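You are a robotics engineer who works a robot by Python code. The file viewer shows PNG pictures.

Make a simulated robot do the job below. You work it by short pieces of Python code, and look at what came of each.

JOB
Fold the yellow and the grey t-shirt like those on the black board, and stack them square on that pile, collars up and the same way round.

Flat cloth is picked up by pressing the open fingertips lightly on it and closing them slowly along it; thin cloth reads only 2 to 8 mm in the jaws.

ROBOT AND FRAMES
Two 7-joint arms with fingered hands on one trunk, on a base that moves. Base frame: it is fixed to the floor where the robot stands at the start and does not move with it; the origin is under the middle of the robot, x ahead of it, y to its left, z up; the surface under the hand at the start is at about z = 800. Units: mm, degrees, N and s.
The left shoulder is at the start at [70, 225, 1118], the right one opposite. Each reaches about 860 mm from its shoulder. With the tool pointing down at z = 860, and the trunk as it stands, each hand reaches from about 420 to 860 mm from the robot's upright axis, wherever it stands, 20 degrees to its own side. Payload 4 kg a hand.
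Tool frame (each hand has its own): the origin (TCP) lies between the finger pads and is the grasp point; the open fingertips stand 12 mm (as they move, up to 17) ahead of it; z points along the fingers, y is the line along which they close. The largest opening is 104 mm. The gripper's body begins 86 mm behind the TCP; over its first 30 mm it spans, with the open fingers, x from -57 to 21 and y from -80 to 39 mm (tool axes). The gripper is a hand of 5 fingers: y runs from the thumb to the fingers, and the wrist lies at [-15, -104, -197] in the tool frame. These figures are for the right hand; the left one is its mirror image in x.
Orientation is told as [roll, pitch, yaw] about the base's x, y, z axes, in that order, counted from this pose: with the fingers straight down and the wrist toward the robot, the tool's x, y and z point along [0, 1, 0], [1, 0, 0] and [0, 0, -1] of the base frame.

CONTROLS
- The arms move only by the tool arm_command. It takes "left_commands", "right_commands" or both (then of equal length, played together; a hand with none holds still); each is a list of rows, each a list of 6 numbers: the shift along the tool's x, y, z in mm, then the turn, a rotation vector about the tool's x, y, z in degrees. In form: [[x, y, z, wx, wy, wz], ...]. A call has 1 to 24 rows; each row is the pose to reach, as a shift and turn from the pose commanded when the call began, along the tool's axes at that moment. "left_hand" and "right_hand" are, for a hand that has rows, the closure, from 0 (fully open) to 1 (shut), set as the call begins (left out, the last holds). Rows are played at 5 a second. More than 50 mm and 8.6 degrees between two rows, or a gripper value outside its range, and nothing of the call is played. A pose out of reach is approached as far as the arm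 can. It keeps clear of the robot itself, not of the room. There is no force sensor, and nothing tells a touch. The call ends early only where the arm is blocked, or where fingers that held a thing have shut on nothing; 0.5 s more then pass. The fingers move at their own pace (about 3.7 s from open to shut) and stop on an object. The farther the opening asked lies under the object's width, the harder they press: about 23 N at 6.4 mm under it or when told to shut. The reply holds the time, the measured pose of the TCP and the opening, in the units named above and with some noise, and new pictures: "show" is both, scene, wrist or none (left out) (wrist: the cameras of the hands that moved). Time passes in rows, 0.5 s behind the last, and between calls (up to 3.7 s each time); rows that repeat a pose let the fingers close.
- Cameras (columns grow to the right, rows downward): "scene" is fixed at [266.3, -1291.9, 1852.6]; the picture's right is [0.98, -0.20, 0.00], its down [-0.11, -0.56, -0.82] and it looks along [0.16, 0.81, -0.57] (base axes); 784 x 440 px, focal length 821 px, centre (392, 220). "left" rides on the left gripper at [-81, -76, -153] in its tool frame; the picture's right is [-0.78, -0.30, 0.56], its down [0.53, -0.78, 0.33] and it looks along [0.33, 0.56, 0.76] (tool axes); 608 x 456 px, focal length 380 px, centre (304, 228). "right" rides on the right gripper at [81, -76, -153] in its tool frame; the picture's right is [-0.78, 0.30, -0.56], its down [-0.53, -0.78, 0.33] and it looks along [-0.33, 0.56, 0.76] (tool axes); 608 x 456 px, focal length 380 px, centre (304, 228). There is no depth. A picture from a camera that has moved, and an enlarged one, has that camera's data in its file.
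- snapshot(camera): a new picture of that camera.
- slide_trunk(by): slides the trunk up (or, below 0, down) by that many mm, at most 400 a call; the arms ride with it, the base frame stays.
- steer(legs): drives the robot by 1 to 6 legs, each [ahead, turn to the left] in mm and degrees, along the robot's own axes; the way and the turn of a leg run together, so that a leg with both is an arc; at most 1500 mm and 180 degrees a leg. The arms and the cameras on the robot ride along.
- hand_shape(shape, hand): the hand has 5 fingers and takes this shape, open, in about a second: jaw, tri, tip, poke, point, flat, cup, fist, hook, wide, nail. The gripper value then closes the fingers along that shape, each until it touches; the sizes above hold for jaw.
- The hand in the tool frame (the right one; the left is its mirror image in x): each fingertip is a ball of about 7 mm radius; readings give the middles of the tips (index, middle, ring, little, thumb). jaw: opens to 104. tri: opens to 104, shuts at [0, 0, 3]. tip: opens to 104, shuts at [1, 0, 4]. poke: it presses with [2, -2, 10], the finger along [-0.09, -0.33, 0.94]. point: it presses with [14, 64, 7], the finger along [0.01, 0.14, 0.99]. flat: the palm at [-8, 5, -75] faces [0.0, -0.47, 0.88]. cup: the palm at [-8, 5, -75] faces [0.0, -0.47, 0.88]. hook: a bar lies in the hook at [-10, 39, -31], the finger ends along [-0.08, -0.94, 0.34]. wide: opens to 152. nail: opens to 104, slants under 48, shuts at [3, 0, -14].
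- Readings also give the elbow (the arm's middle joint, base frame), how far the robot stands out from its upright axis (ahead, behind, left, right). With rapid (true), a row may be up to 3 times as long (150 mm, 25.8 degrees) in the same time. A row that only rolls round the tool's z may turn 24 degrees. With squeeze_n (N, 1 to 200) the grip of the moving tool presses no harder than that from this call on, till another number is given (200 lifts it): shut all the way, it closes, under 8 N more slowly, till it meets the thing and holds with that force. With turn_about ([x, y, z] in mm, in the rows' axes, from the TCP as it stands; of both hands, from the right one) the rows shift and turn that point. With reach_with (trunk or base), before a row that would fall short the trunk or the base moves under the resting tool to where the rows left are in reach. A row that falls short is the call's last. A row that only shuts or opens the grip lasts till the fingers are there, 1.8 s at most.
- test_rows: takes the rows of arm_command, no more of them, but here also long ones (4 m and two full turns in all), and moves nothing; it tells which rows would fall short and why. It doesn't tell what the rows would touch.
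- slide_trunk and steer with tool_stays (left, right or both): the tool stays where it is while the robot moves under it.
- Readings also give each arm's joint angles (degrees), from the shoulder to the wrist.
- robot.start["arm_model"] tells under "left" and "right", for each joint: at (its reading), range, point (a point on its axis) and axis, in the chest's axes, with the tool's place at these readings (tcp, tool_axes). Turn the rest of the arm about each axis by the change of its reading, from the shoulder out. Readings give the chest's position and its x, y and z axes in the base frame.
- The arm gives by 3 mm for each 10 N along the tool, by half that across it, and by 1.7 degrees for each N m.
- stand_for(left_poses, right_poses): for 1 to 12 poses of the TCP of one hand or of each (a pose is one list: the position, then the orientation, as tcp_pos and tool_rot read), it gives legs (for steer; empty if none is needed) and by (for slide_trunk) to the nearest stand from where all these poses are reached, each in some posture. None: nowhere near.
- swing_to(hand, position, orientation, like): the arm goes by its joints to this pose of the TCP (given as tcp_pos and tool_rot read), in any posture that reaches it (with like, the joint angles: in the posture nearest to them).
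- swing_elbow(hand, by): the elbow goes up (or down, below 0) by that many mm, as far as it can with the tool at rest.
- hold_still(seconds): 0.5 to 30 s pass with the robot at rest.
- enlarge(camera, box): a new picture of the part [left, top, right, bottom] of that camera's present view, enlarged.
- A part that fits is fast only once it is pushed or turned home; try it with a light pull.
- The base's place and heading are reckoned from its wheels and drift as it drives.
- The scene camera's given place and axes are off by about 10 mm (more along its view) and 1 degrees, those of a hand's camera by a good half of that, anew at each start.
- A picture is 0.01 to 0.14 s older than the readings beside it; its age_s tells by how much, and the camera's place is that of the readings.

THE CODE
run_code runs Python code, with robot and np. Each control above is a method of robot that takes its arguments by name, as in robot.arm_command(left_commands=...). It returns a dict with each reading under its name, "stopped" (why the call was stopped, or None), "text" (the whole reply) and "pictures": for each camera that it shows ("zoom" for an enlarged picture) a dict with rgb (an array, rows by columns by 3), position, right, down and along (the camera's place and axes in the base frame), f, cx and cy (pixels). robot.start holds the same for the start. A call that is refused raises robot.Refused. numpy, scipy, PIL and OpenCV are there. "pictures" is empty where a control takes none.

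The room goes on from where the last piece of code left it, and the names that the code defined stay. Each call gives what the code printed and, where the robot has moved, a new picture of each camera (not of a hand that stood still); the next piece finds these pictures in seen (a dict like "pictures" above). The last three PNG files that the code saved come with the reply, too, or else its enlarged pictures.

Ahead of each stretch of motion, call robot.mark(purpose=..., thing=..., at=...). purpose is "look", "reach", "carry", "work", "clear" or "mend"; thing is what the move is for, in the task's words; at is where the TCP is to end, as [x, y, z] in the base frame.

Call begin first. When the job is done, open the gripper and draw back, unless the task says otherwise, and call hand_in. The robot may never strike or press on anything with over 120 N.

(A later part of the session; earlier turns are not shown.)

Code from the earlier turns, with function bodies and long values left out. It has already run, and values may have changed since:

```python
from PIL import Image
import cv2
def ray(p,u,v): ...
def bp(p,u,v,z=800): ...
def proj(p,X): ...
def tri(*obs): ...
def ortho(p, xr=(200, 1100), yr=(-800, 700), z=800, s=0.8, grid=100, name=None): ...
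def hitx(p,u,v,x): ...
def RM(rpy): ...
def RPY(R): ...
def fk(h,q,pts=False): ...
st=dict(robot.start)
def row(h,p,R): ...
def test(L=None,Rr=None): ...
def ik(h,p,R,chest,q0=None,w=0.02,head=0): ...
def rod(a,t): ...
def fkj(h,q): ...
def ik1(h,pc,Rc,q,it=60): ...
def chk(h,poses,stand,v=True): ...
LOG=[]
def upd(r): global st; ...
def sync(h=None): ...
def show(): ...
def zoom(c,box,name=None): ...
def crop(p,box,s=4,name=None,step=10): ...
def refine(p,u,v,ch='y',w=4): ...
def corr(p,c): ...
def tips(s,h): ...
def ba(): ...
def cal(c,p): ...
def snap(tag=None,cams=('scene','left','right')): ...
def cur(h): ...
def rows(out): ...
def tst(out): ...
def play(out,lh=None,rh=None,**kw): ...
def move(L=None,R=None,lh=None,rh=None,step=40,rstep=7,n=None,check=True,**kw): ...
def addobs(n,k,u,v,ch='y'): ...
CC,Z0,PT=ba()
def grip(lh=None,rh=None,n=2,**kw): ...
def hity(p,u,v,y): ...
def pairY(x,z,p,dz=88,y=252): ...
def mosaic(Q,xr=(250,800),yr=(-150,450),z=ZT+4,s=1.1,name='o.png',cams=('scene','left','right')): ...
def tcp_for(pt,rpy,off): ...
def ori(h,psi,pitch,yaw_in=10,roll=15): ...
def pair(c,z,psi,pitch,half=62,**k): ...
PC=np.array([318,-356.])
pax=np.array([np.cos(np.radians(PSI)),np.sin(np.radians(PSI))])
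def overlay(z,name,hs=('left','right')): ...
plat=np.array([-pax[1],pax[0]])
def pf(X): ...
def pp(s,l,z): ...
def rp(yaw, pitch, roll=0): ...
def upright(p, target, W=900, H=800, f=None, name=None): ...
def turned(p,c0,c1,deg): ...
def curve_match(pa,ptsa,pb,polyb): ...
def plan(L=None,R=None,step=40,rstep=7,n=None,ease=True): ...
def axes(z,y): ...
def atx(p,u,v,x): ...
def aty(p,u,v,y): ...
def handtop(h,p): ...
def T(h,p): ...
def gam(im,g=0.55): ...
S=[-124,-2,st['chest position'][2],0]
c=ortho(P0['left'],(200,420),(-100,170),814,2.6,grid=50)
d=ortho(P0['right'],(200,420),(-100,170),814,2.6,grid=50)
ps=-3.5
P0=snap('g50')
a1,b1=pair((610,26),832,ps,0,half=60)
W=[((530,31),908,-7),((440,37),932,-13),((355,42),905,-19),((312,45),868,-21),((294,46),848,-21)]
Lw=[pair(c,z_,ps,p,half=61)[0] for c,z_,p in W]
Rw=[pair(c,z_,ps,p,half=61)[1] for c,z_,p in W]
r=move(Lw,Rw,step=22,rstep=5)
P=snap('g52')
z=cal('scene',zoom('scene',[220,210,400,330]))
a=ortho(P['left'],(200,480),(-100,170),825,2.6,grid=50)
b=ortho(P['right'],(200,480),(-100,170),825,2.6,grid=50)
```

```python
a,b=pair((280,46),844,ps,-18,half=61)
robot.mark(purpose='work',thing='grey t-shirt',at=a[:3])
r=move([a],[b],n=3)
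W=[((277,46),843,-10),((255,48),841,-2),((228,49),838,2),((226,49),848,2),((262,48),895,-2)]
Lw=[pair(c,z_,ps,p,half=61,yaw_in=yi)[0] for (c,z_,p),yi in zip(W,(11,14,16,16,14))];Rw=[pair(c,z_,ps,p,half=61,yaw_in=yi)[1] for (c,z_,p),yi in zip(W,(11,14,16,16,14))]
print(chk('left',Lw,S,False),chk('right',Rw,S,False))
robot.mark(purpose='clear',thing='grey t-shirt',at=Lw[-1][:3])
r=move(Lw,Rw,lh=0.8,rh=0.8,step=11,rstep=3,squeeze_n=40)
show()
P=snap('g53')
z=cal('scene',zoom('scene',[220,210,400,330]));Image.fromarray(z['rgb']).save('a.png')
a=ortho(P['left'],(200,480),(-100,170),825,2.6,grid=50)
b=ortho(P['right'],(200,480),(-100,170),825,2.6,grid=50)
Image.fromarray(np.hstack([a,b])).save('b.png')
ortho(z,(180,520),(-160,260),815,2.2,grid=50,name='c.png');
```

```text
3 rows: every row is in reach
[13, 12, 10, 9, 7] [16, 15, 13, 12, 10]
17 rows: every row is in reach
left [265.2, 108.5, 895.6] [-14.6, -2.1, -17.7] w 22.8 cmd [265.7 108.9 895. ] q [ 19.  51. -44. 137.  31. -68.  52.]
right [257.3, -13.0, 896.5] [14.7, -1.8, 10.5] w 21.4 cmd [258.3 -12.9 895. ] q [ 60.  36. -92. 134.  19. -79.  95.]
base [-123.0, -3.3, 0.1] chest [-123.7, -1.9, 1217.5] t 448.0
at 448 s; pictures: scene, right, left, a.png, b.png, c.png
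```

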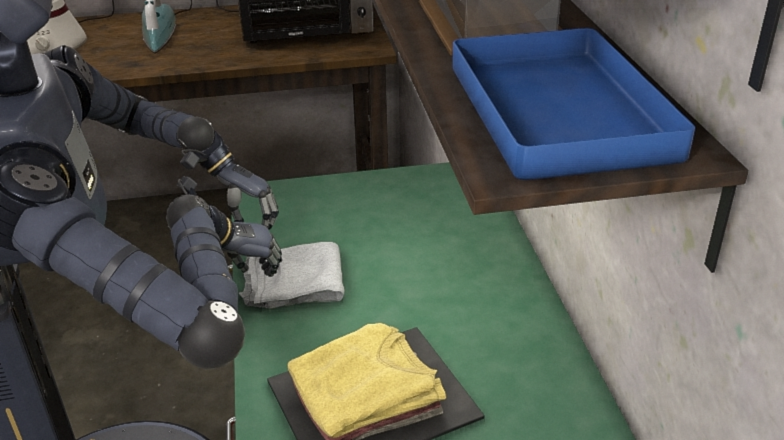

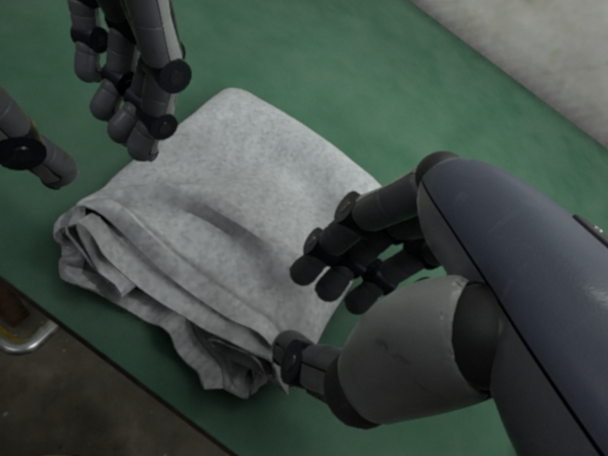

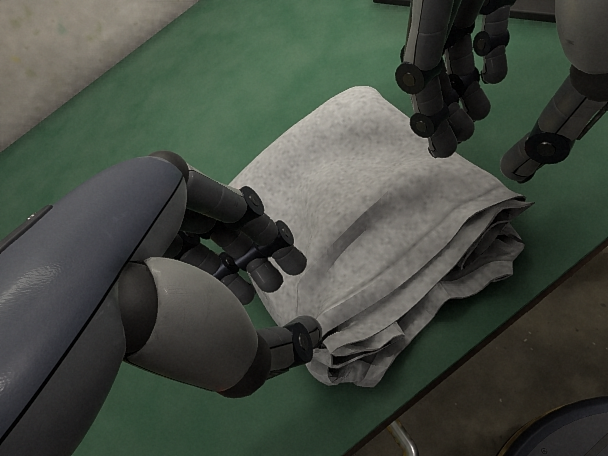

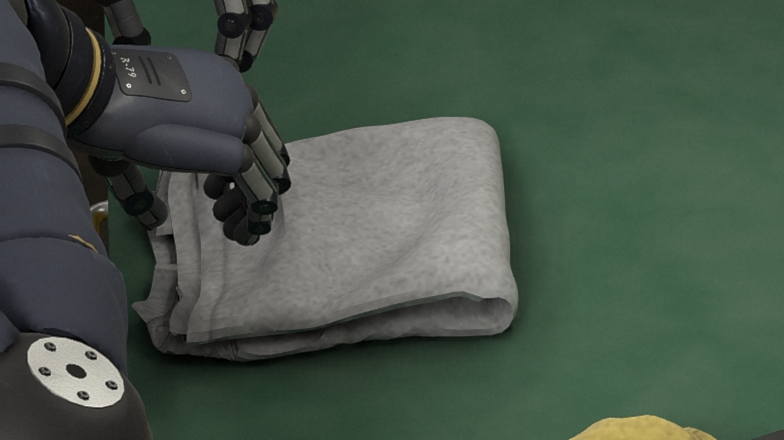

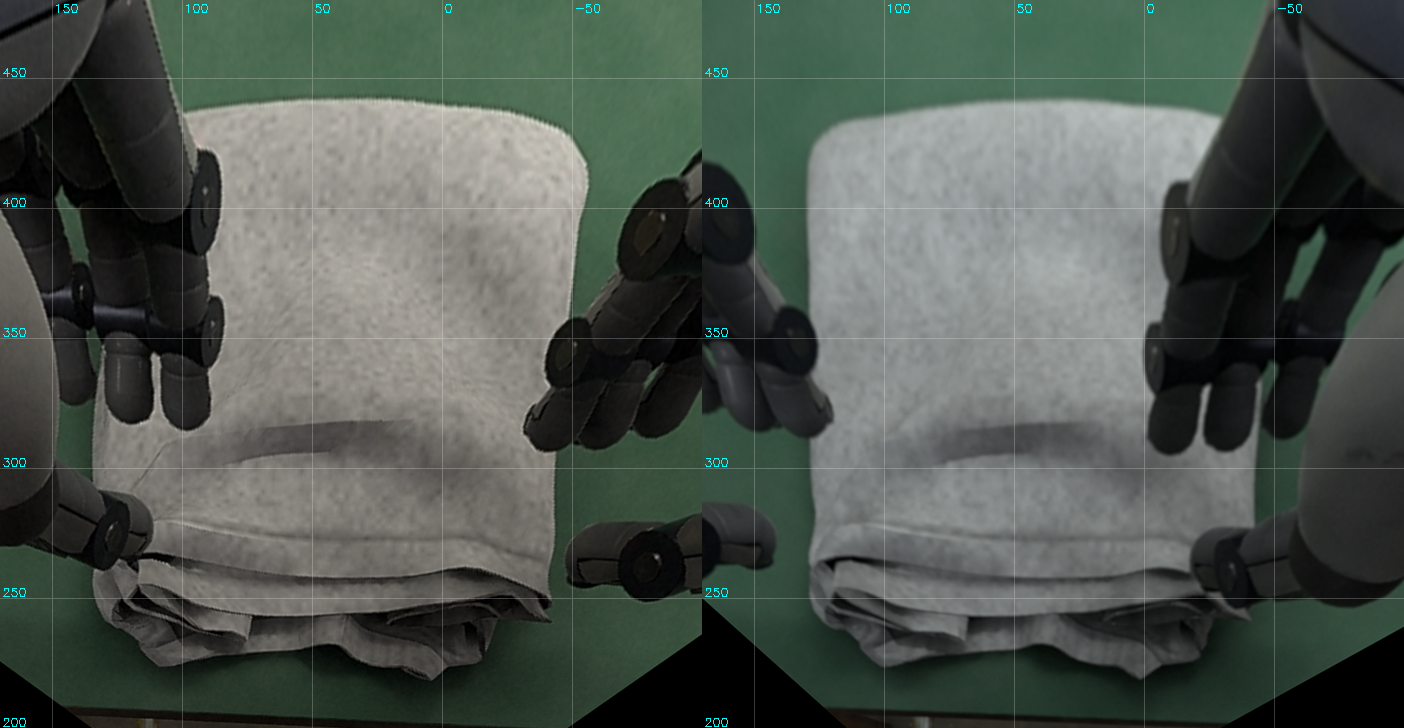

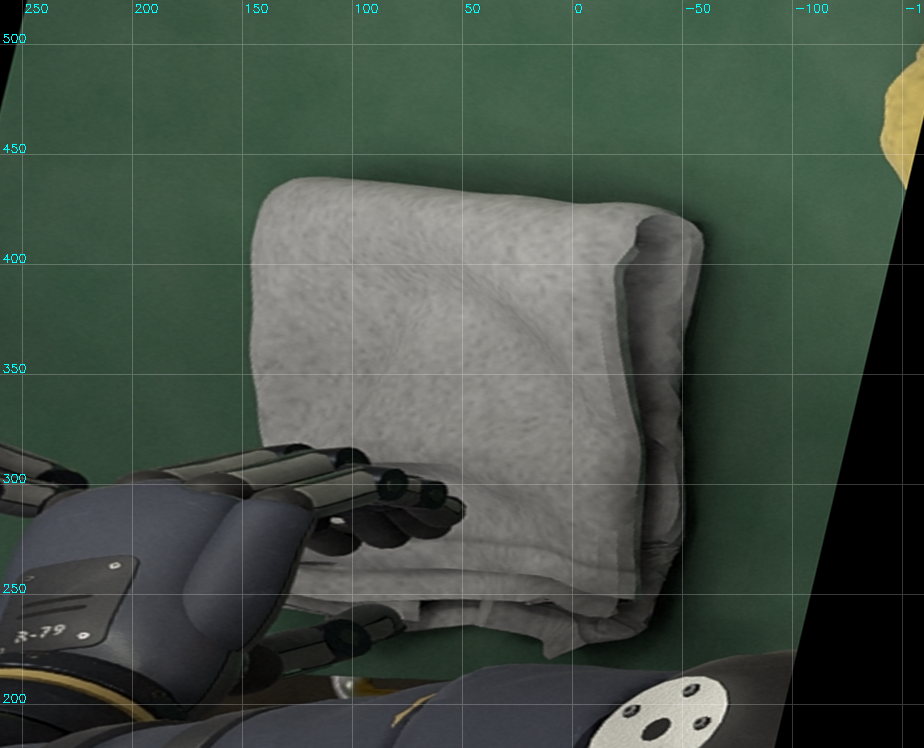

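```python
for t,d,s_ in LOG:
    if t in('r1','p0','p1','p2','p3','p4','p5','p6','pat0','pat1'):
        m=(np.array(s_['left_tcp_pos'])+np.array(s_['right_tcp_pos']))/2
        print(t,s_['robot x, y, heading'],s_['chest position'],m.round(0),np.round(pf(m),0),s_['left_tool_rot'],s_['left_joint angles'])
print(PC,pax,plat,PT)
def pile_ortho(p,z,s=2.4,name=None):
    ss,ll=np.meshgrid(280-np.arange(int(330*s))/s,150-np.arange(int(300*s))/s,indexing='ij')
    X=np.concatenate([np.array(PC)[:2]+ss[...,None]*np.array(pax)[:2]+ll[...,None]*np.array(plat)[:2],np.full(ss.shape+(1,),z)],-1)
    uv=(proj(p,X)-.5).astype(np.float32);uv[((X-np.array(p['position']))@np.array(p['along']))<1]=-10
    im=cv2.remap(np.ascontiguousarray(p['rgb']),uv[...,0],uv[...,1],cv2.INTER_CUBIC)
    f=lambda a,b:(int((150-b)*s),int((280-a)*s))
    cv2.rectangle(im,f(218,90),f(10,-90),(0,255,255),1);cv2.line(im,f(280,0),f(-50,0),(0,255,255),1)
    return im
z=cal('scene',zoom('scene',[255,310,495,440]));Image.fromarray(z['rgb']).save('a.png')
d0=[l for l in LOG if l[0]=='start'][0][1];d6=[l for l in LOG if l[0]=='p6'][0][1]
Image.fromarray(np.hstack([pile_ortho(cal('scene',d0['scene']),843),pile_ortho(z,862)])).save('b.png')
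ims=[]
for t in('p2','p3','p4','p5'):
    d=[l for l in LOG if l[0]==t][0][1];ims.append(d['scene']['rgb'][200:440,220:520])
Image.fromarray(np.vstack([np.hstack(ims[:2]),np.hstack(ims[2:])])).resize((1200,960),Image.BICUBIC).save('c.png')
```

```text
r1 [-29.7, -1.0, -0.3] [-28.4, -0.1, 1147.2] [451. -39. 879.] [210. 272. 879.] [0.1, -0.4, 1.6] [52.6, 43.8, -70.3, 115.8, 28.3, -80.5, 69.6]
p0 [-29.7, -1.0, -0.3] [-28.4, 0.1, 1147.2] [567. 158. 864.] [374. 432. 864.] [-15.6, 2.7, -27.3] [60.4, 47.2, -60.2, 82.4, 82.7, -59.1, 4.4]
p1 [-29.7, -1.0, -0.3] [-28.2, -0.0, 1146.9] [ 480.  111. 1084.] [ 278.  409. 1084.] [-12.6, -15.0, -10.6] [73.3, 60.4, -50.7, 127.9, 63.8, -73.6, 56.1]
p2 [-112.1, 21.1, -25.4] [-108.9, 18.2, 1146.9] [ 398.  -99. 1083.] [ 144.  227. 1083.] [-12.7, -15.0, -35.9] [73.3, 60.4, -50.7, 127.9, 63.8, -73.6, 56.1]
p3 [-112.2, 21.1, -25.4] [-109.3, 17.9, 1145.4] [ 559. -292. 1070.] [ 249.   -0. 1070.] [-6.7, -39.4, 2.2] [81.3, 12.4, -77.0, 87.5, 3.1, -97.5, 86.2]
p4 [-112.2, 21.1, -25.4] [-109.4, 17.8, 1146.4] [ 400. -334.  930.] [ 85.  -0. 930.] [-6.7, -39.5, 2.2] [66.6, -1.8, -90.1, 91.3, -9.3, -114.5, 100.2]
p5 [-112.2, 21.1, -25.4] [-109.6, 17.9, 1146.7] [ 341. -350.  875.] [ 24.   0. 875.] [-7.7, -35.4, 2.5] [54.4, -7.8, -88.1, 87.6, -18.7, -114.9, 99.5]
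p6 [-112.2, 21.1, -25.4] [-109.6, 17.9, 1147.1] [ 356. -345.  950.] [ 40.   0. 950.] [-10.1, -24.4, 3.7] [50.4, -9.5, -65.8, 95.3, -22.1, -115.0, 80.7]
pat0 [-112.2, 21.1, -25.4] [-109.5, 18.1, 1147.1] [ 419. -113.  966.] [160. 209. 966.] [0.0, -10.2, -24.7] [25.3, 52.3, -4.3, 140.4, 45.2, -99.9, 40.8]
pat1 [-112.2, 21.1, -25.4] [-109.6, 18.2, 1146.7] [ 424. -113.  966.] [165. 208. 966.] [0.0, -10.2, -24.7] [25.4, 52.3, -4.3, 140.4, 45.3, -100.0, 40.8]
[ 318. -356.] [1.  0.3] [-0.3  1. ] {'AF': array([701.5, 190.5, 803.7]), 'AN': array([368. , 212. , 803.4]), 'B1': array([ 544.3, -164.6,  810.7]), 'B2': array([ 603.5, -406.2,  810.2]), 'B3': array([ 255.2, -235.5,  810.1]), 'HF': array([682.2, -71.2, 805. ]), 'HN': array([352.5, -51. , 804.9]), 'NF': array([600.3, 385. , 804.3]), 'NN': array([494. , 392.1, 804.4]), 'SFl': array([736.2, 171.8, 805.3]), 'SFt': array([800.7, 260.1, 804.4]), 'SNl': array([332.3, 198.2, 804.8]), 'SNt': array([281. , 292.1, 804.4])}
at 448 s; pictures: a.png, b.png, c.png
```

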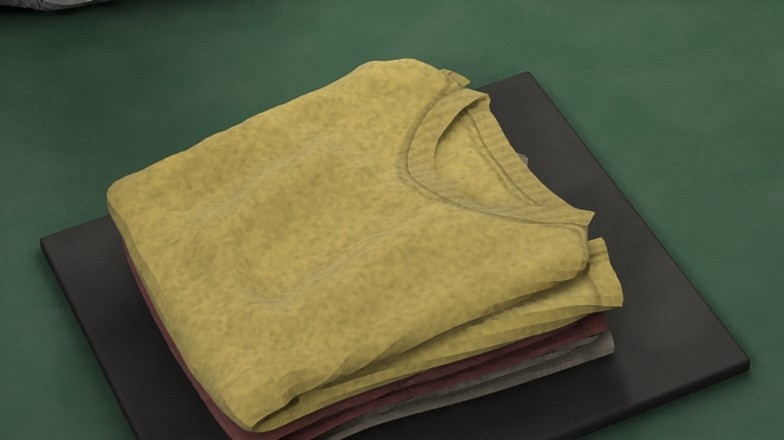

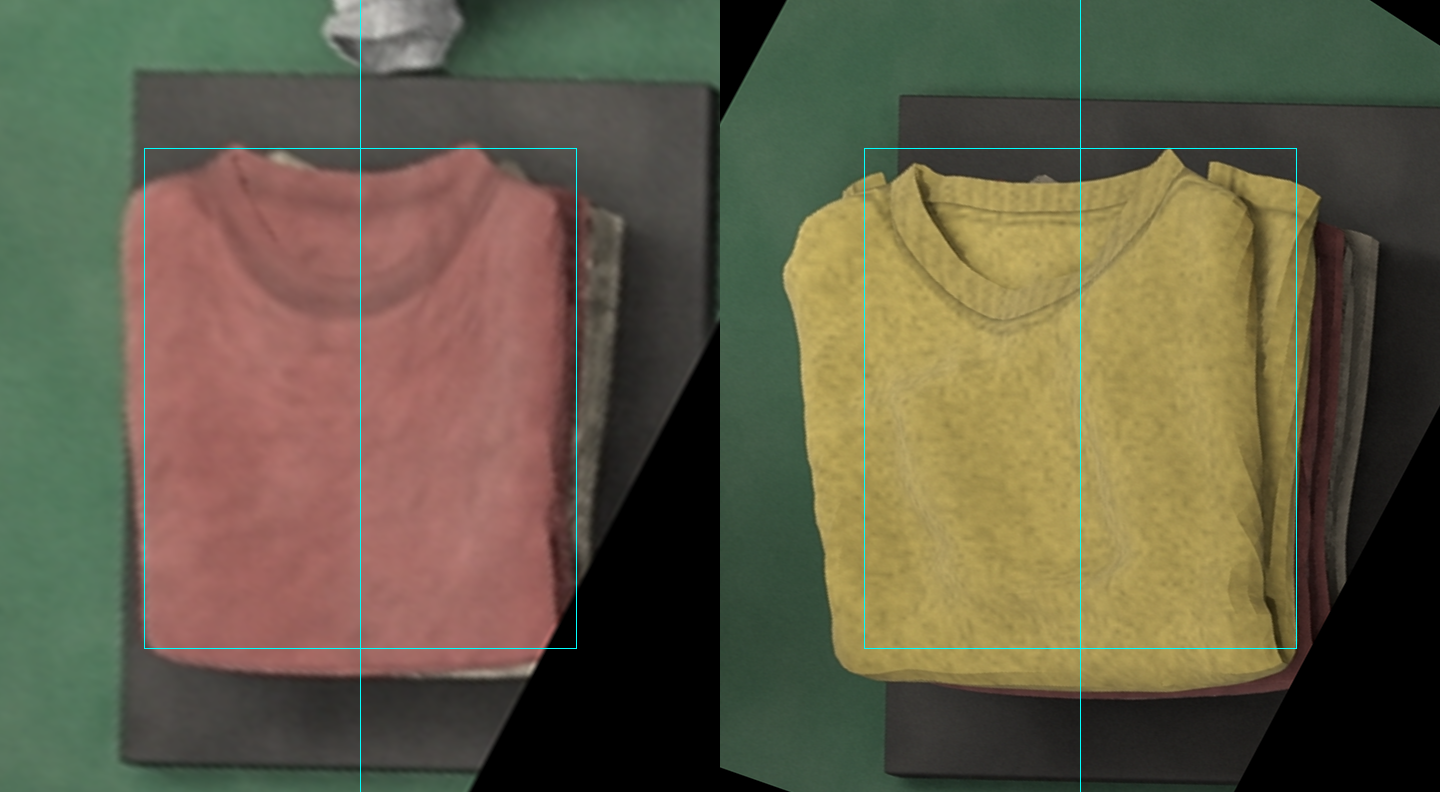

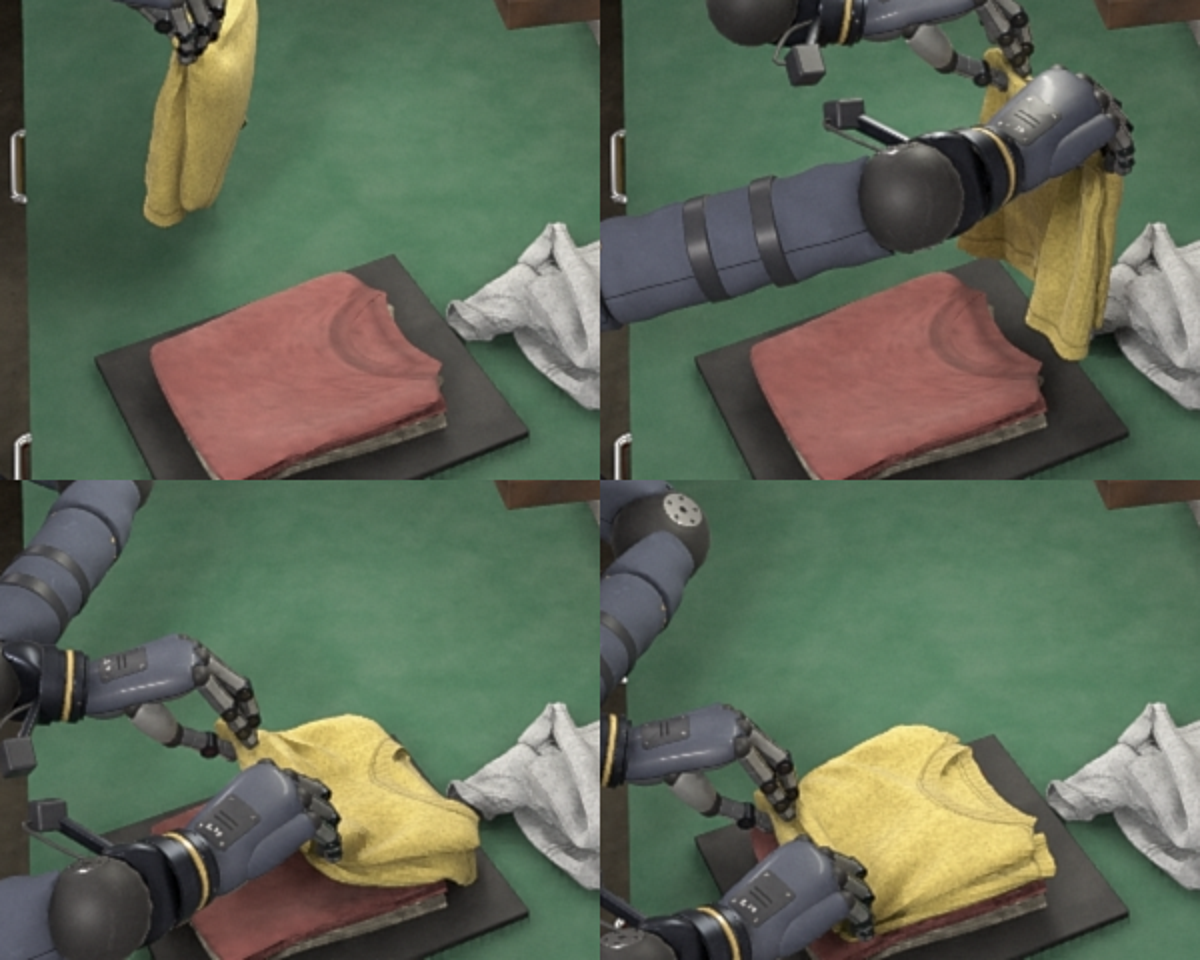

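```python
G=lambda t,c:cal(c,[l for l in LOG if l[0]==t][0][1][c])
ims=[pile_ortho(G('g41','left'),zz,s=1.6) for zz in(860,875)]+[pile_ortho(G('g40','left'),zz,s=1.6) for zz in(860,875)]
ims2=[pile_ortho(G('g47','left') if 0 else G('g43','left'),zz,s=1.6) for zz in(860,875)]+[pile_ortho(z,zz,s=1.6) for zz in(860,875)]
Image.fromarray(gam(np.vstack([np.hstack(ims),np.hstack(ims2)]),0.8)).save('a.png')
ims=[pile_ortho(G(t,c),865,s=1.6) for t,c in(('p6','left'),('p6','right'),('pat1','left'),('pat1','right'))]
Image.fromarray(gam(np.hstack(ims),0.8)).save('b.png')
```

```text
at 448 s; pictures: a.png, b.png
```

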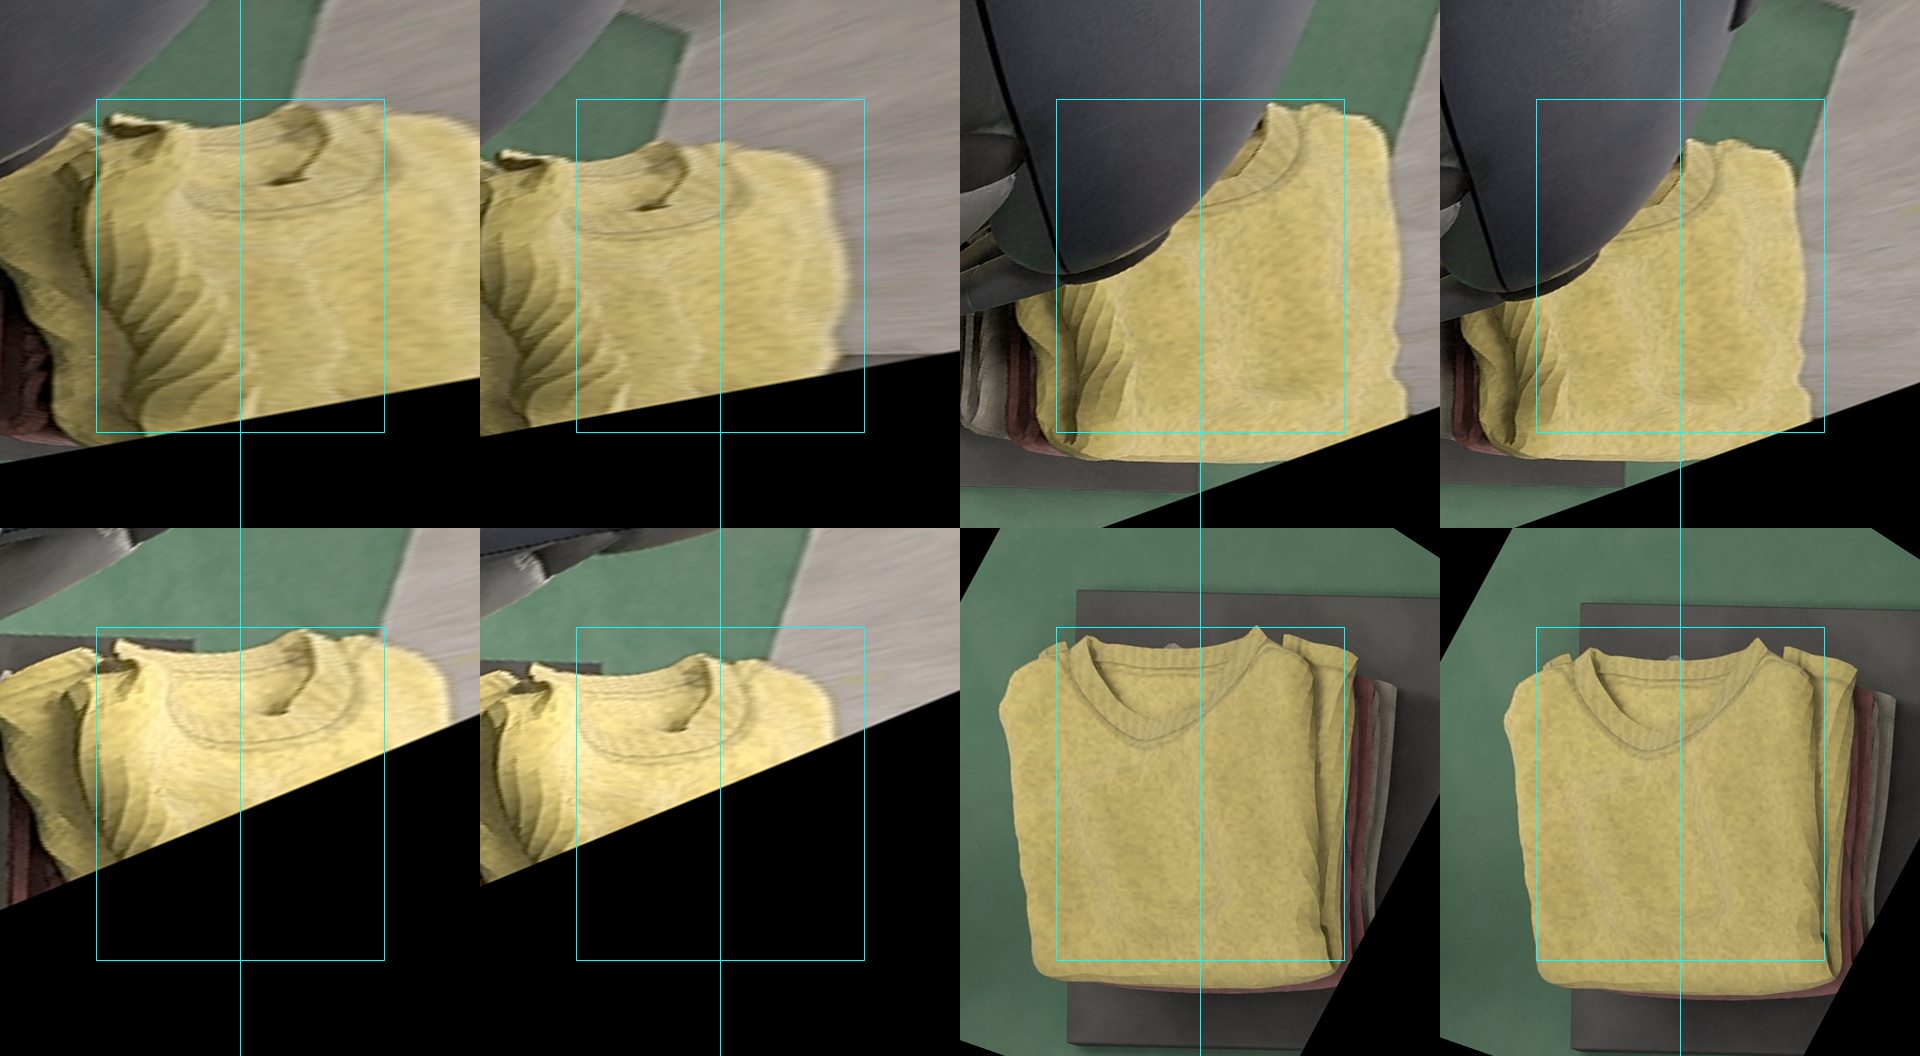

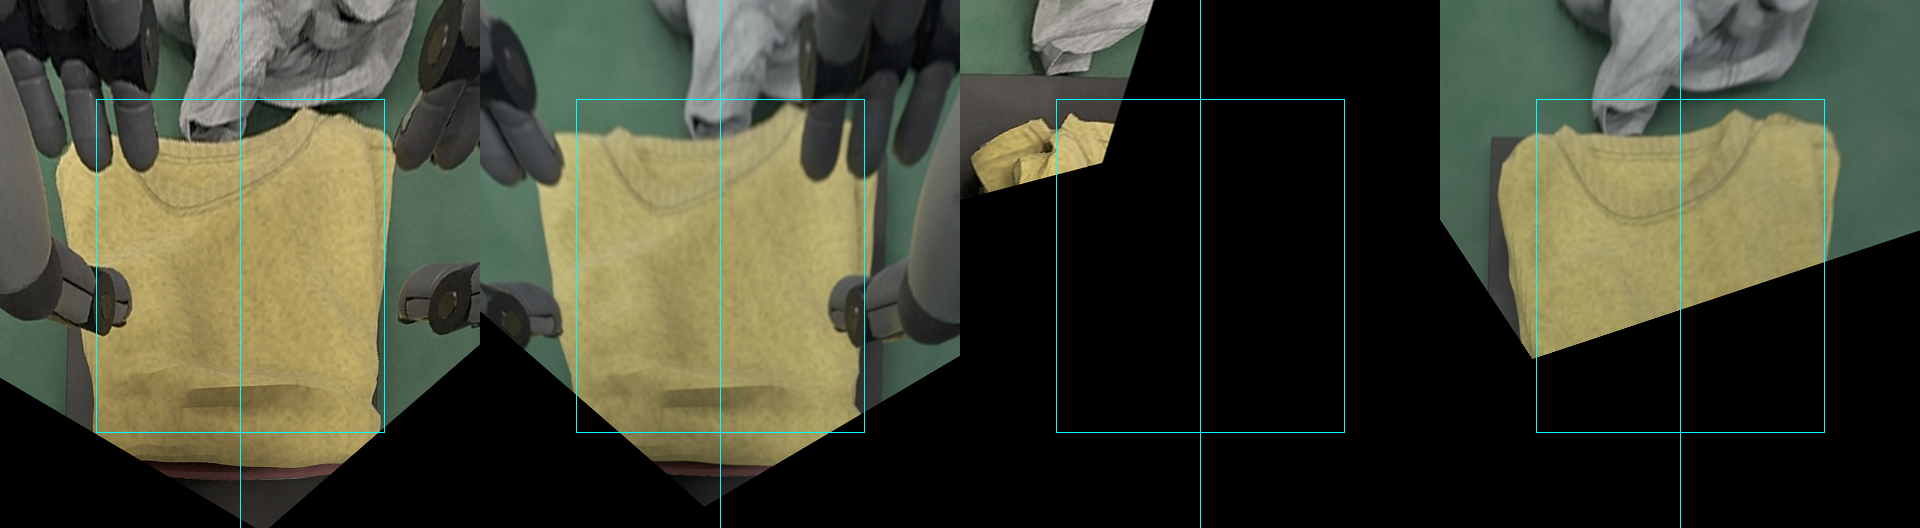

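```python
def pp(s,z_,pit,lat=3,psi=15.5,half=58,**k): return pair(np.array(PC)+pax*s+plat*lat,z_,psi,pit,half=half,**k)
path=[(248,1080,-38),(245,1040,-38),(190,1018,-38),(130,982,-38),(88,948,-36),(55,922,-34),(31,895,-32),(5,882,-20)]
for hd in(-20,-25,-32,-40):
  for cz in(1150,1218,1270):
    Sx=[-123,-3,cz,hd]
    print(hd,cz,chk('left',[pp(*p)[0] for p in path],Sx,False),chk('right',[pp(*p)[1] for p in path],Sx,False))
```

```text
-20 1150 [21, 23, 19, 14, 10, 8, 7, 7] [41, 41, 52, 60, 58, 54, 53, 51]
-20 1218 [26, 27, 21, 16, 13, 10, 9, 9] [40, 40, 47, 48, 51, 51, 52, 57]
-20 1270 [27, 26, 22, 17, 14, 12, 10, 11] [38, 35, 49, 52, 54, 54, 55, 64]
-25 1150 [18, 21, 19, 15, 12, 10, 9, 8] [32, 32, 43, 53, 58, 59, 57, 56]
-25 1218 [24, 28, 24, 18, 15, 13, 12, 11] [31, 30, 41, 48, 47, 48, 50, 62]
-25 1270 [29, 30, 25, 19, 16, 14, 13, 13] [29, 27, 38, 51, 51, 53, 53, 61]
-32 1150 [14, 18, 20, 17, 14, 12, 11, 9] [-3, -1, 31, 41, 48, 52, 54, 59]
-32 1218 [22, 26, 26, 20, 17, 15, 14, 13] [-5, -13, 29, 38, 43, 47, 47, 56]
-32 1270 [27, 31, 28, 22, 19, 17, 16, 16] [-23, -23, 25, 46, 52, 51, 51, 52]
-40 1150 [10, 15, 22, 18, 16, 14, 13, 10] [-1119, -72, 15, 28, 35, 39, 43, 46]
-40 1218 [19, 24, 28, 22, 19, 17, 16, 15] [-1091, -1043, 5, 26, 31, 36, 39, 43]
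-40 1270 [25, 29, 31, 24, 22, 20, 19, 18] [-1073, -151, -68, 30, 38, 42, 45, 40]
at 448 s; pictures: none, as the robot has not moved
```

```python
W=[((380,41),890,0),((417,39),862,3),((419,39),818.5,3)]
Lw=[pair(c,z_,ps,p,half=58)[0] for c,z_,p in W];Rw=[pair(c,z_,ps,p,half=58)[1] for c,z_,p in W]
robot.mark(purpose='reach',thing='grey t-shirt',at=Lw[-1][:3])
r=move(Lw,Rw,lh=0.64,rh=0.64,step=20,rstep=4)
show();print(tips(st,'left').round(0),tips(st,'right').round(0))
P=snap('g54')
z=cal('scene',zoom('scene',[230,210,410,330]));Image.fromarray(z['rgb']).save('a.png')
```

```text
13 rows: every row is in reach
left [422.6, 96.6, 819.9] [-15.6, 2.7, -13.6] w 37.9 cmd [422.5  96.9 818.5] q [ 33.  33. -48.  98.  39. -60.  38.]
right [414.5, -19.5, 819.8] [15.5, 2.8, 6.5] w 36.7 cmd [415.5 -18.9 818.5] q [ 61.  30. -90.  97.  33. -54.  81.]
base [-123.0, -3.3, 0.1] chest [-123.9, -2.0, 1218.2] t 451.2
[[446.  84. 817.]
 [450. 100. 811.]
 [454. 116. 810.]
 [461. 134. 819.]
 [397. 102. 818.]] [[440. -11. 816.]
 [441. -26. 812.]
 [443. -42. 810.]
 [448. -61. 819.]
 [389. -22. 819.]]
at 451 s; pictures: scene, right, left, a.png
```

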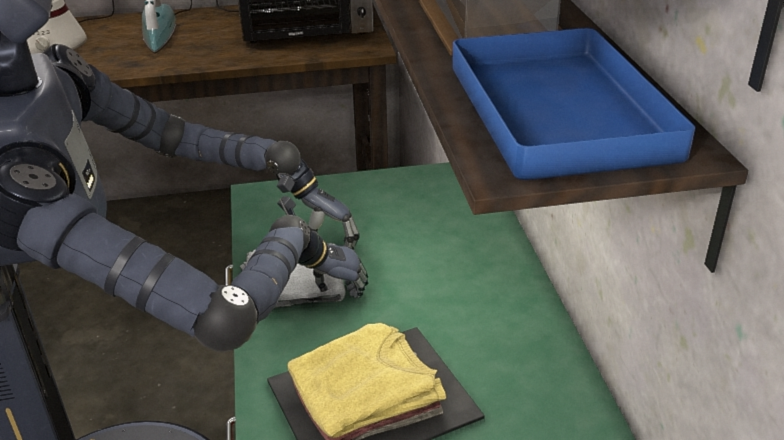

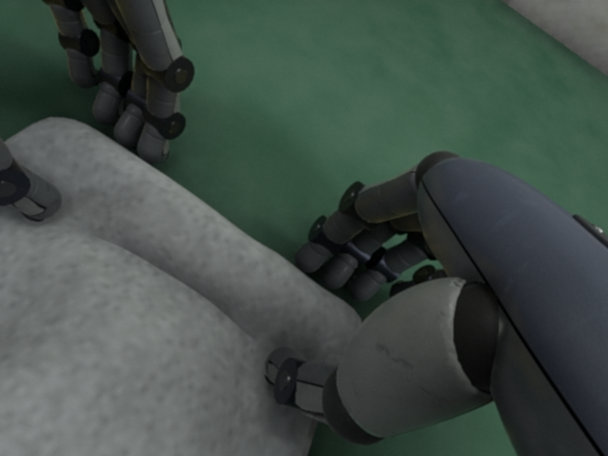

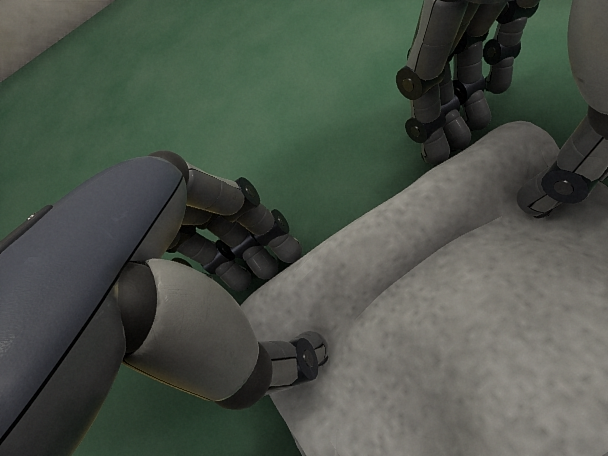

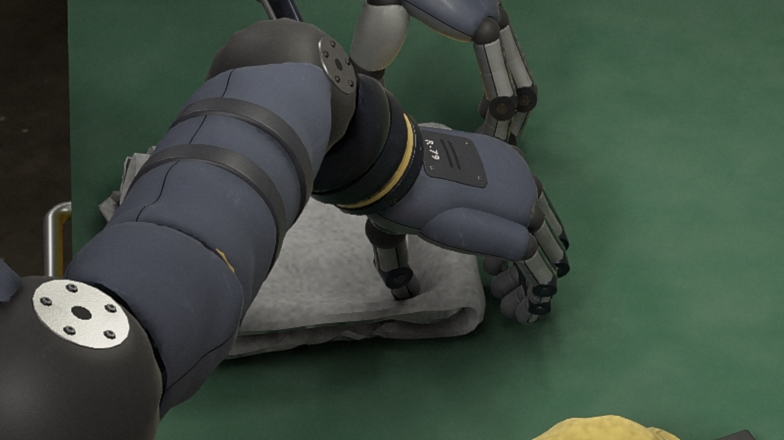

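```python
a,b=pair((407,40),818.5,ps,3,half=58)
robot.mark(purpose='carry',thing='grey t-shirt',at=[385,98,1085])
r=move([a],[b],lh=1,rh=1,n=8,check=False,squeeze_n=18)
print(st['left_fingertips'],st['right_fingertips'])
W=[((403,40),850,0),((385,41),930,-7),((378,41),1010,-12),((385,41),1085,-15)]
Lw=[pair(c,z_,ps,p,half=58)[0] for c,z_,p in W];Rw=[pair(c,z_,ps,p,half=58)[1] for c,z_,p in W]
if r: r=move(Lw,Rw,step=20,rstep=4)
show();print(st['left_fingertips'],st['right_fingertips'])
P=snap('g55')
z=cal('scene',zoom('scene',[230,120,430,300]));Image.fromarray(z['rgb']).save('a.png')
```

```text
[[-8.9, 8.3, 5.2], [11.7, 7.1, 5.5], [27.5, 0.5, 0.1], [42.2, 2.3, -11.9], [-2.0, -9.5, 4.1]] [[2.2, 2.3, 3.5], [-11.7, 2.3, 4.6], [-27.4, 1.7, 0.7], [-43.9, 0.7, -12.1], [-1.2, -15.4, 3.7]]
16 rows: every row is in reach
left [388.5, 99.1, 1086.2] [-12.4, -14.9, -13.8] w 0.0 cmd [ 388.5   98.9 1085. ] q [ 49.  39. -37. 129.  43. -85.  50.]
right [379.2, -17.5, 1085.7] [12.2, -14.6, 6.9] w 0.0 cmd [ 381.5  -16.9 1085. ] q [ 82.  34. -77. 127.  40. -83.  86.]
base [-123.0, -3.3, 0.1] chest [-123.7, -2.0, 1218.6] t 458.7
[[-8.9, 8.3, 5.2], [11.7, 7.1, 5.5], [27.5, 0.5, 0.1], [42.2, 2.3, -11.9], [-2.0, -9.5, 4.1]] [[1.5, 4.4, 3.8], [-13.0, 2.7, 4.1], [-27.4, 1.7, 0.7], [-43.9, 0.7, -12.1], [-1.3, -13.6, 3.4]]
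at 459 s; pictures: scene, right, left, a.png
```

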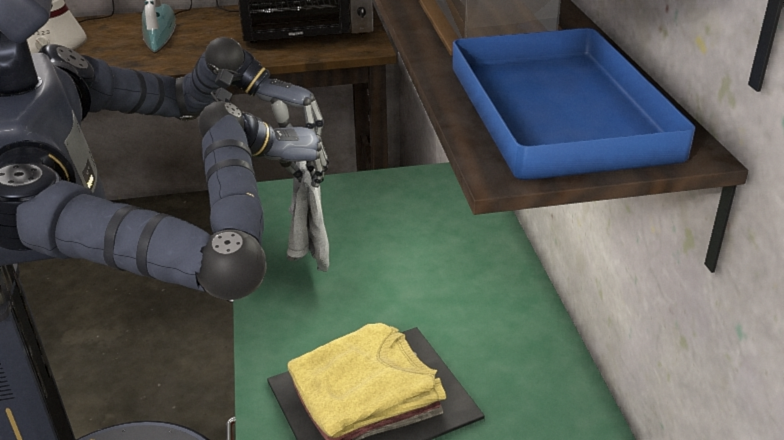

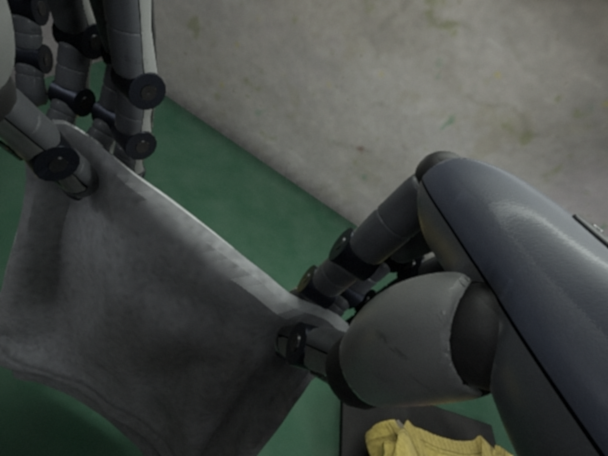

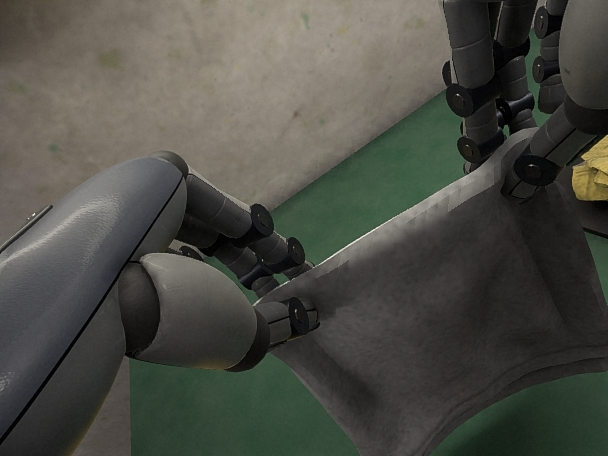

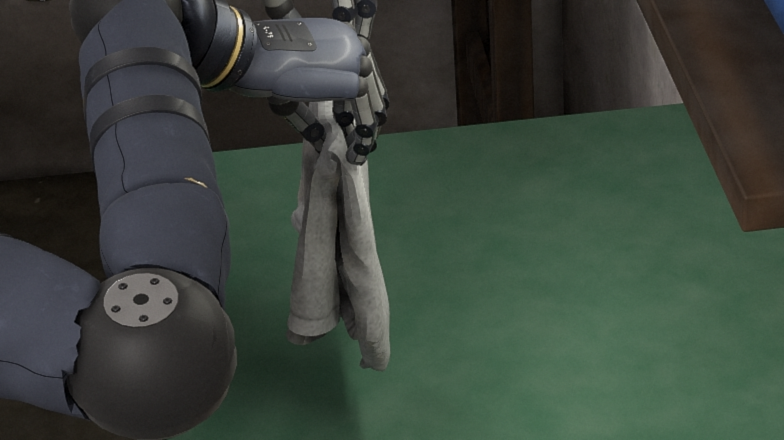

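```python
for uv in((310,340),(293,338),(378,368)):
    print(uv,[aty(z,*uv,y).round(0) for y in(-50,-30,-10)])
print('hem mid',tri((P['left'],497,402),(P['right'],92,402)))
print('hem L',[atx(P['right'],3,360,x).round(0) for x in(345,360,375)],'hem R',[atx(P['left'],606,370,x).round(0) for x in(345,360,375)])
print('fold top L,R',[atx(P['right'],58,122,x).round(0) for x in(385,392)],[atx(P['left'],535,130,x).round(0) for x in(378,385)])
robot.mark(purpose='carry',thing='grey t-shirt',at=[372,-126,1085])
r=upd(robot.steer(legs=[[0,-25]]));print(r['stopped']);sync();show()
```

```text
(310, 340) [array([338., -50., 924.]), array([340., -30., 909.]), array([341., -10., 894.])]
(293, 338) [array([326., -50., 928.]), array([327., -30., 913.]), array([327., -10., 898.])]
(378, 368) [array([389., -50., 887.]), array([391., -30., 872.]), array([393., -10., 856.])]
hem mid (array([330.4,  44.7, 982.9]), [3.3, 3.3])
hem L [array([345., 112., 926.]), array([360., 131., 868.]), array([375., 150., 810.])] hem R [array([345., -73., 800.]), array([360., -99., 725.]), array([ 375., -126.,  650.])]
fold top L,R [array([ 385.,  115., 1096.]), array([ 392.,  121., 1089.])] [array([ 378.,  -44., 1087.]), array([ 385.,  -51., 1079.])]
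None
left [383.4, -125.5, 1085.9] [-12.4, -14.9, -38.7] w 0.0 cmd [ 383.4 -125.5 1085.9] q [ 49.  39. -37. 129.  43. -85.  50.]
right [327.2, -227.3, 1085.6] [12.4, -14.9, -18.3] w 0.0 cmd [ 327.2 -227.3 1085.6] q [ 82.  34. -77. 127.  39. -83.  86.]
base [-122.5, -6.9, -24.6] chest [-123.2, -1.2, 1218.5] t 460.6
at 461 s; pictures: scene, right, left
```

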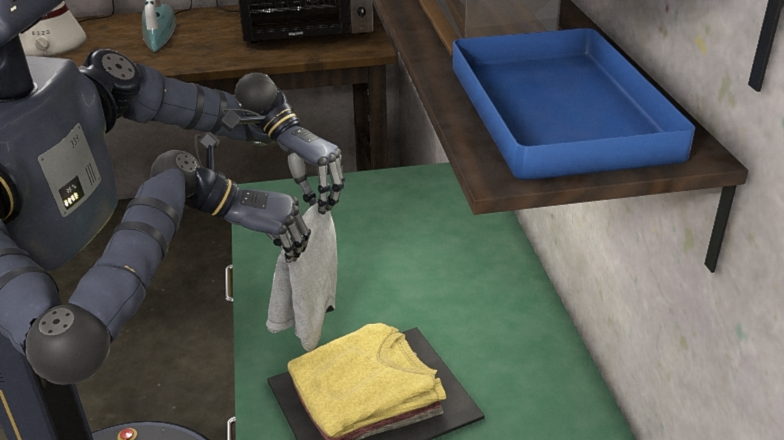

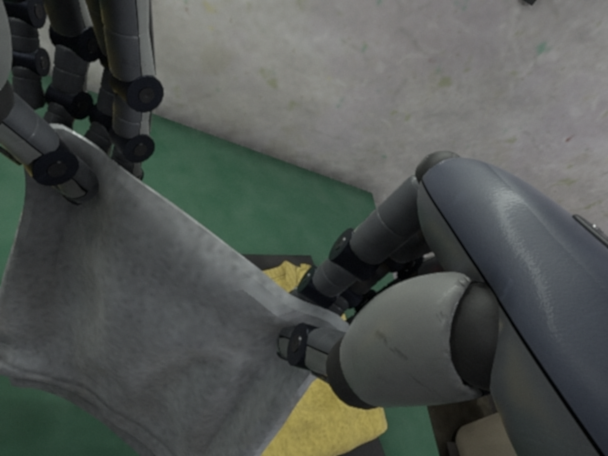

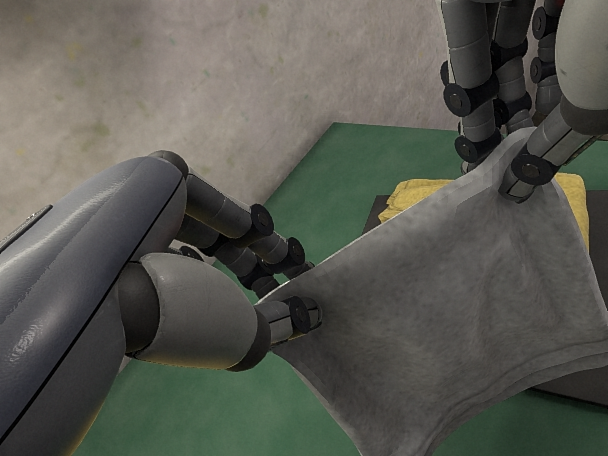

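```python
S=[*st['chest position'],st['robot x, y, heading'][2]]
m=pair((455,-225),1104,-8,-26,half=58);e=pp(250,1092,-40)
print(chk('left',[m[0],e[0]],S,False),chk('right',[m[1],e[1]],S,False))
robot.mark(purpose='carry',thing='grey t-shirt',at=e[0][:3])
r=move([m[0],e[0]],[m[1],e[1]],step=18,rstep=3.6)
show()
P=snap('g56')
z=cal('scene',zoom('scene',[300,220,520,400]));Image.fromarray(z['rgb']).save('a.png')
```

```text
[26, 25] [43, 31]
18 rows: every row is in reach
left [542.8, -232.9, 1092.6] [-7.0, -39.4, 2.9] w 0.0 cmd [ 543.2 -232.5 1092. ] q [ 61.  10. -58.  89. -18. -92.  73.]
right [573.8, -344.9, 1092.2] [6.7, -39.4, 28.4] w 0.0 cmd [ 574.2 -344.3 1092. ] q [ 75.  13. -54.  38. 118. -45. -60.]
base [-122.5, -6.9, -24.6] chest [-123.6, -2.1, 1217.7] t 464.6
at 465 s; pictures: scene, right, left, a.png
```

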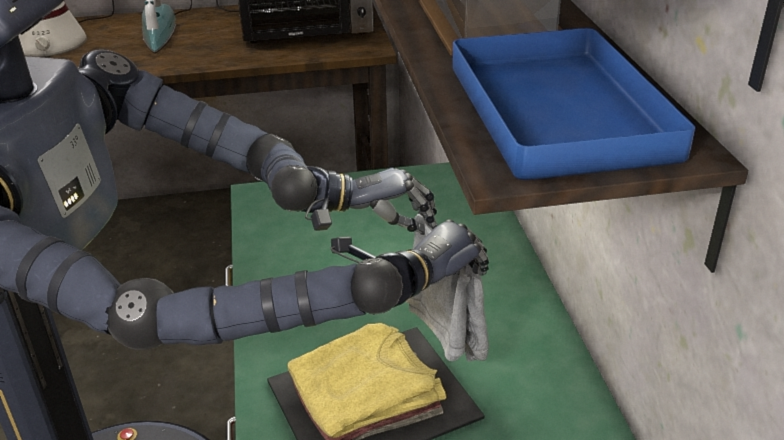

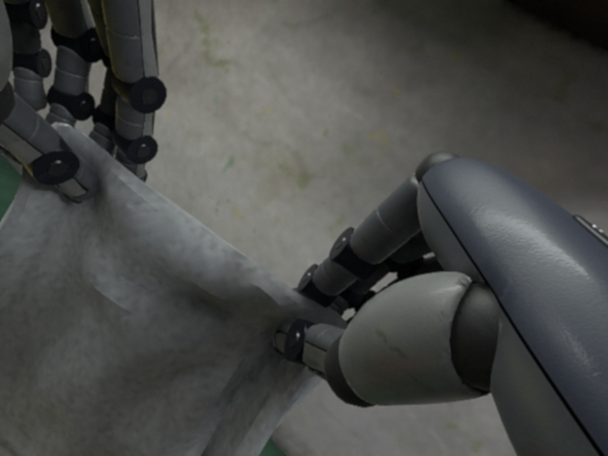

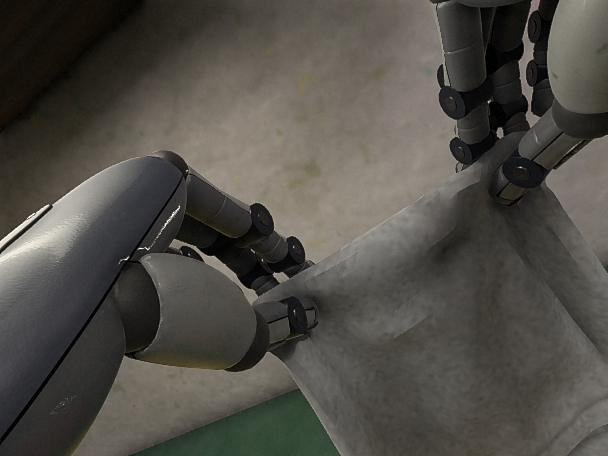

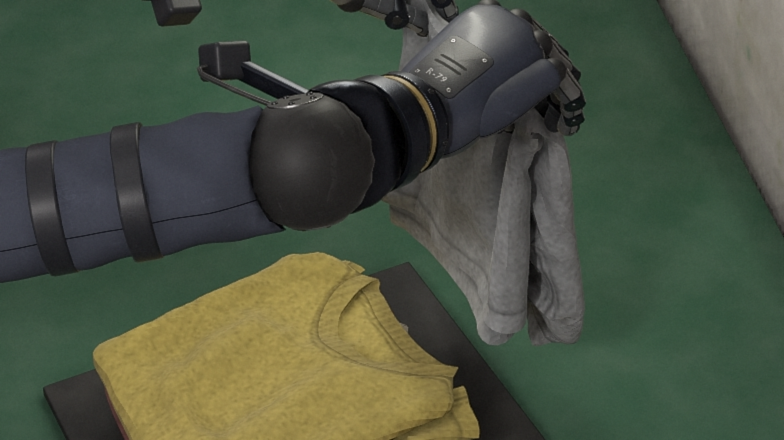

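```python
def atlat(p,u,v,lat):
    o,d=ray(p,u,v);n=np.r_[plat[:2],0];t=(lat-(o[:2]-PC)@plat[:2])/(d@n);return pf(o+d*t).round(0)
print('hem R',[atlat(z,495,345,l) for l in(-90,-75)]);print('hem L',[atlat(z,388,210,l) for l in(80,95)]);print('hem mid',[atlat(z,432,250,l) for l in(0,20)])
print('collar R',[atlat(z,570,342,l) for l in(-85,-65)])
z2=cal('scene',zoom('scene',[300,150,510,290]))
im=z2['rgb'].copy()
for h in('left','right'):
    for X in list(tips(st,h))+[P[h]['position']]:
        u,v=proj(z2,X);cv2.circle(im,(int(u),int(v)),3,(255,0,0),-1)
Image.fromarray(im).resize((1568,880),Image.BICUBIC).save('a.png')
# the same check before the turn
l=[l for l in LOG if l[0]=='g52'][0];q=cal('scene',l[1]['scene']);im=np.array(Image.fromarray(q['rgb'][170:310,160:370]).resize((1260,840),Image.BICUBIC))
for h in('left','right'):
    for X in list(tips(l[2],h))+[cal(h,l[1][h])['position']]:
        u,v=proj(q,X);cv2.circle(im,(int((u-160)*6),int((v-170)*6)),4,(255,0,0),-1)
Image.fromarray(im).save('b.png')
```

```text
hem R [array([215., -90., 930.]), array([224., -75., 913.])]
hem L [array([226.,  80., 914.]), array([234.,  95., 900.])]
hem mid [array([218.,   0., 941.]), array([229.,  20., 921.])]
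collar R [array([277., -85., 900.]), array([291., -65., 877.])]
at 466 s; pictures: a.png, b.png
```

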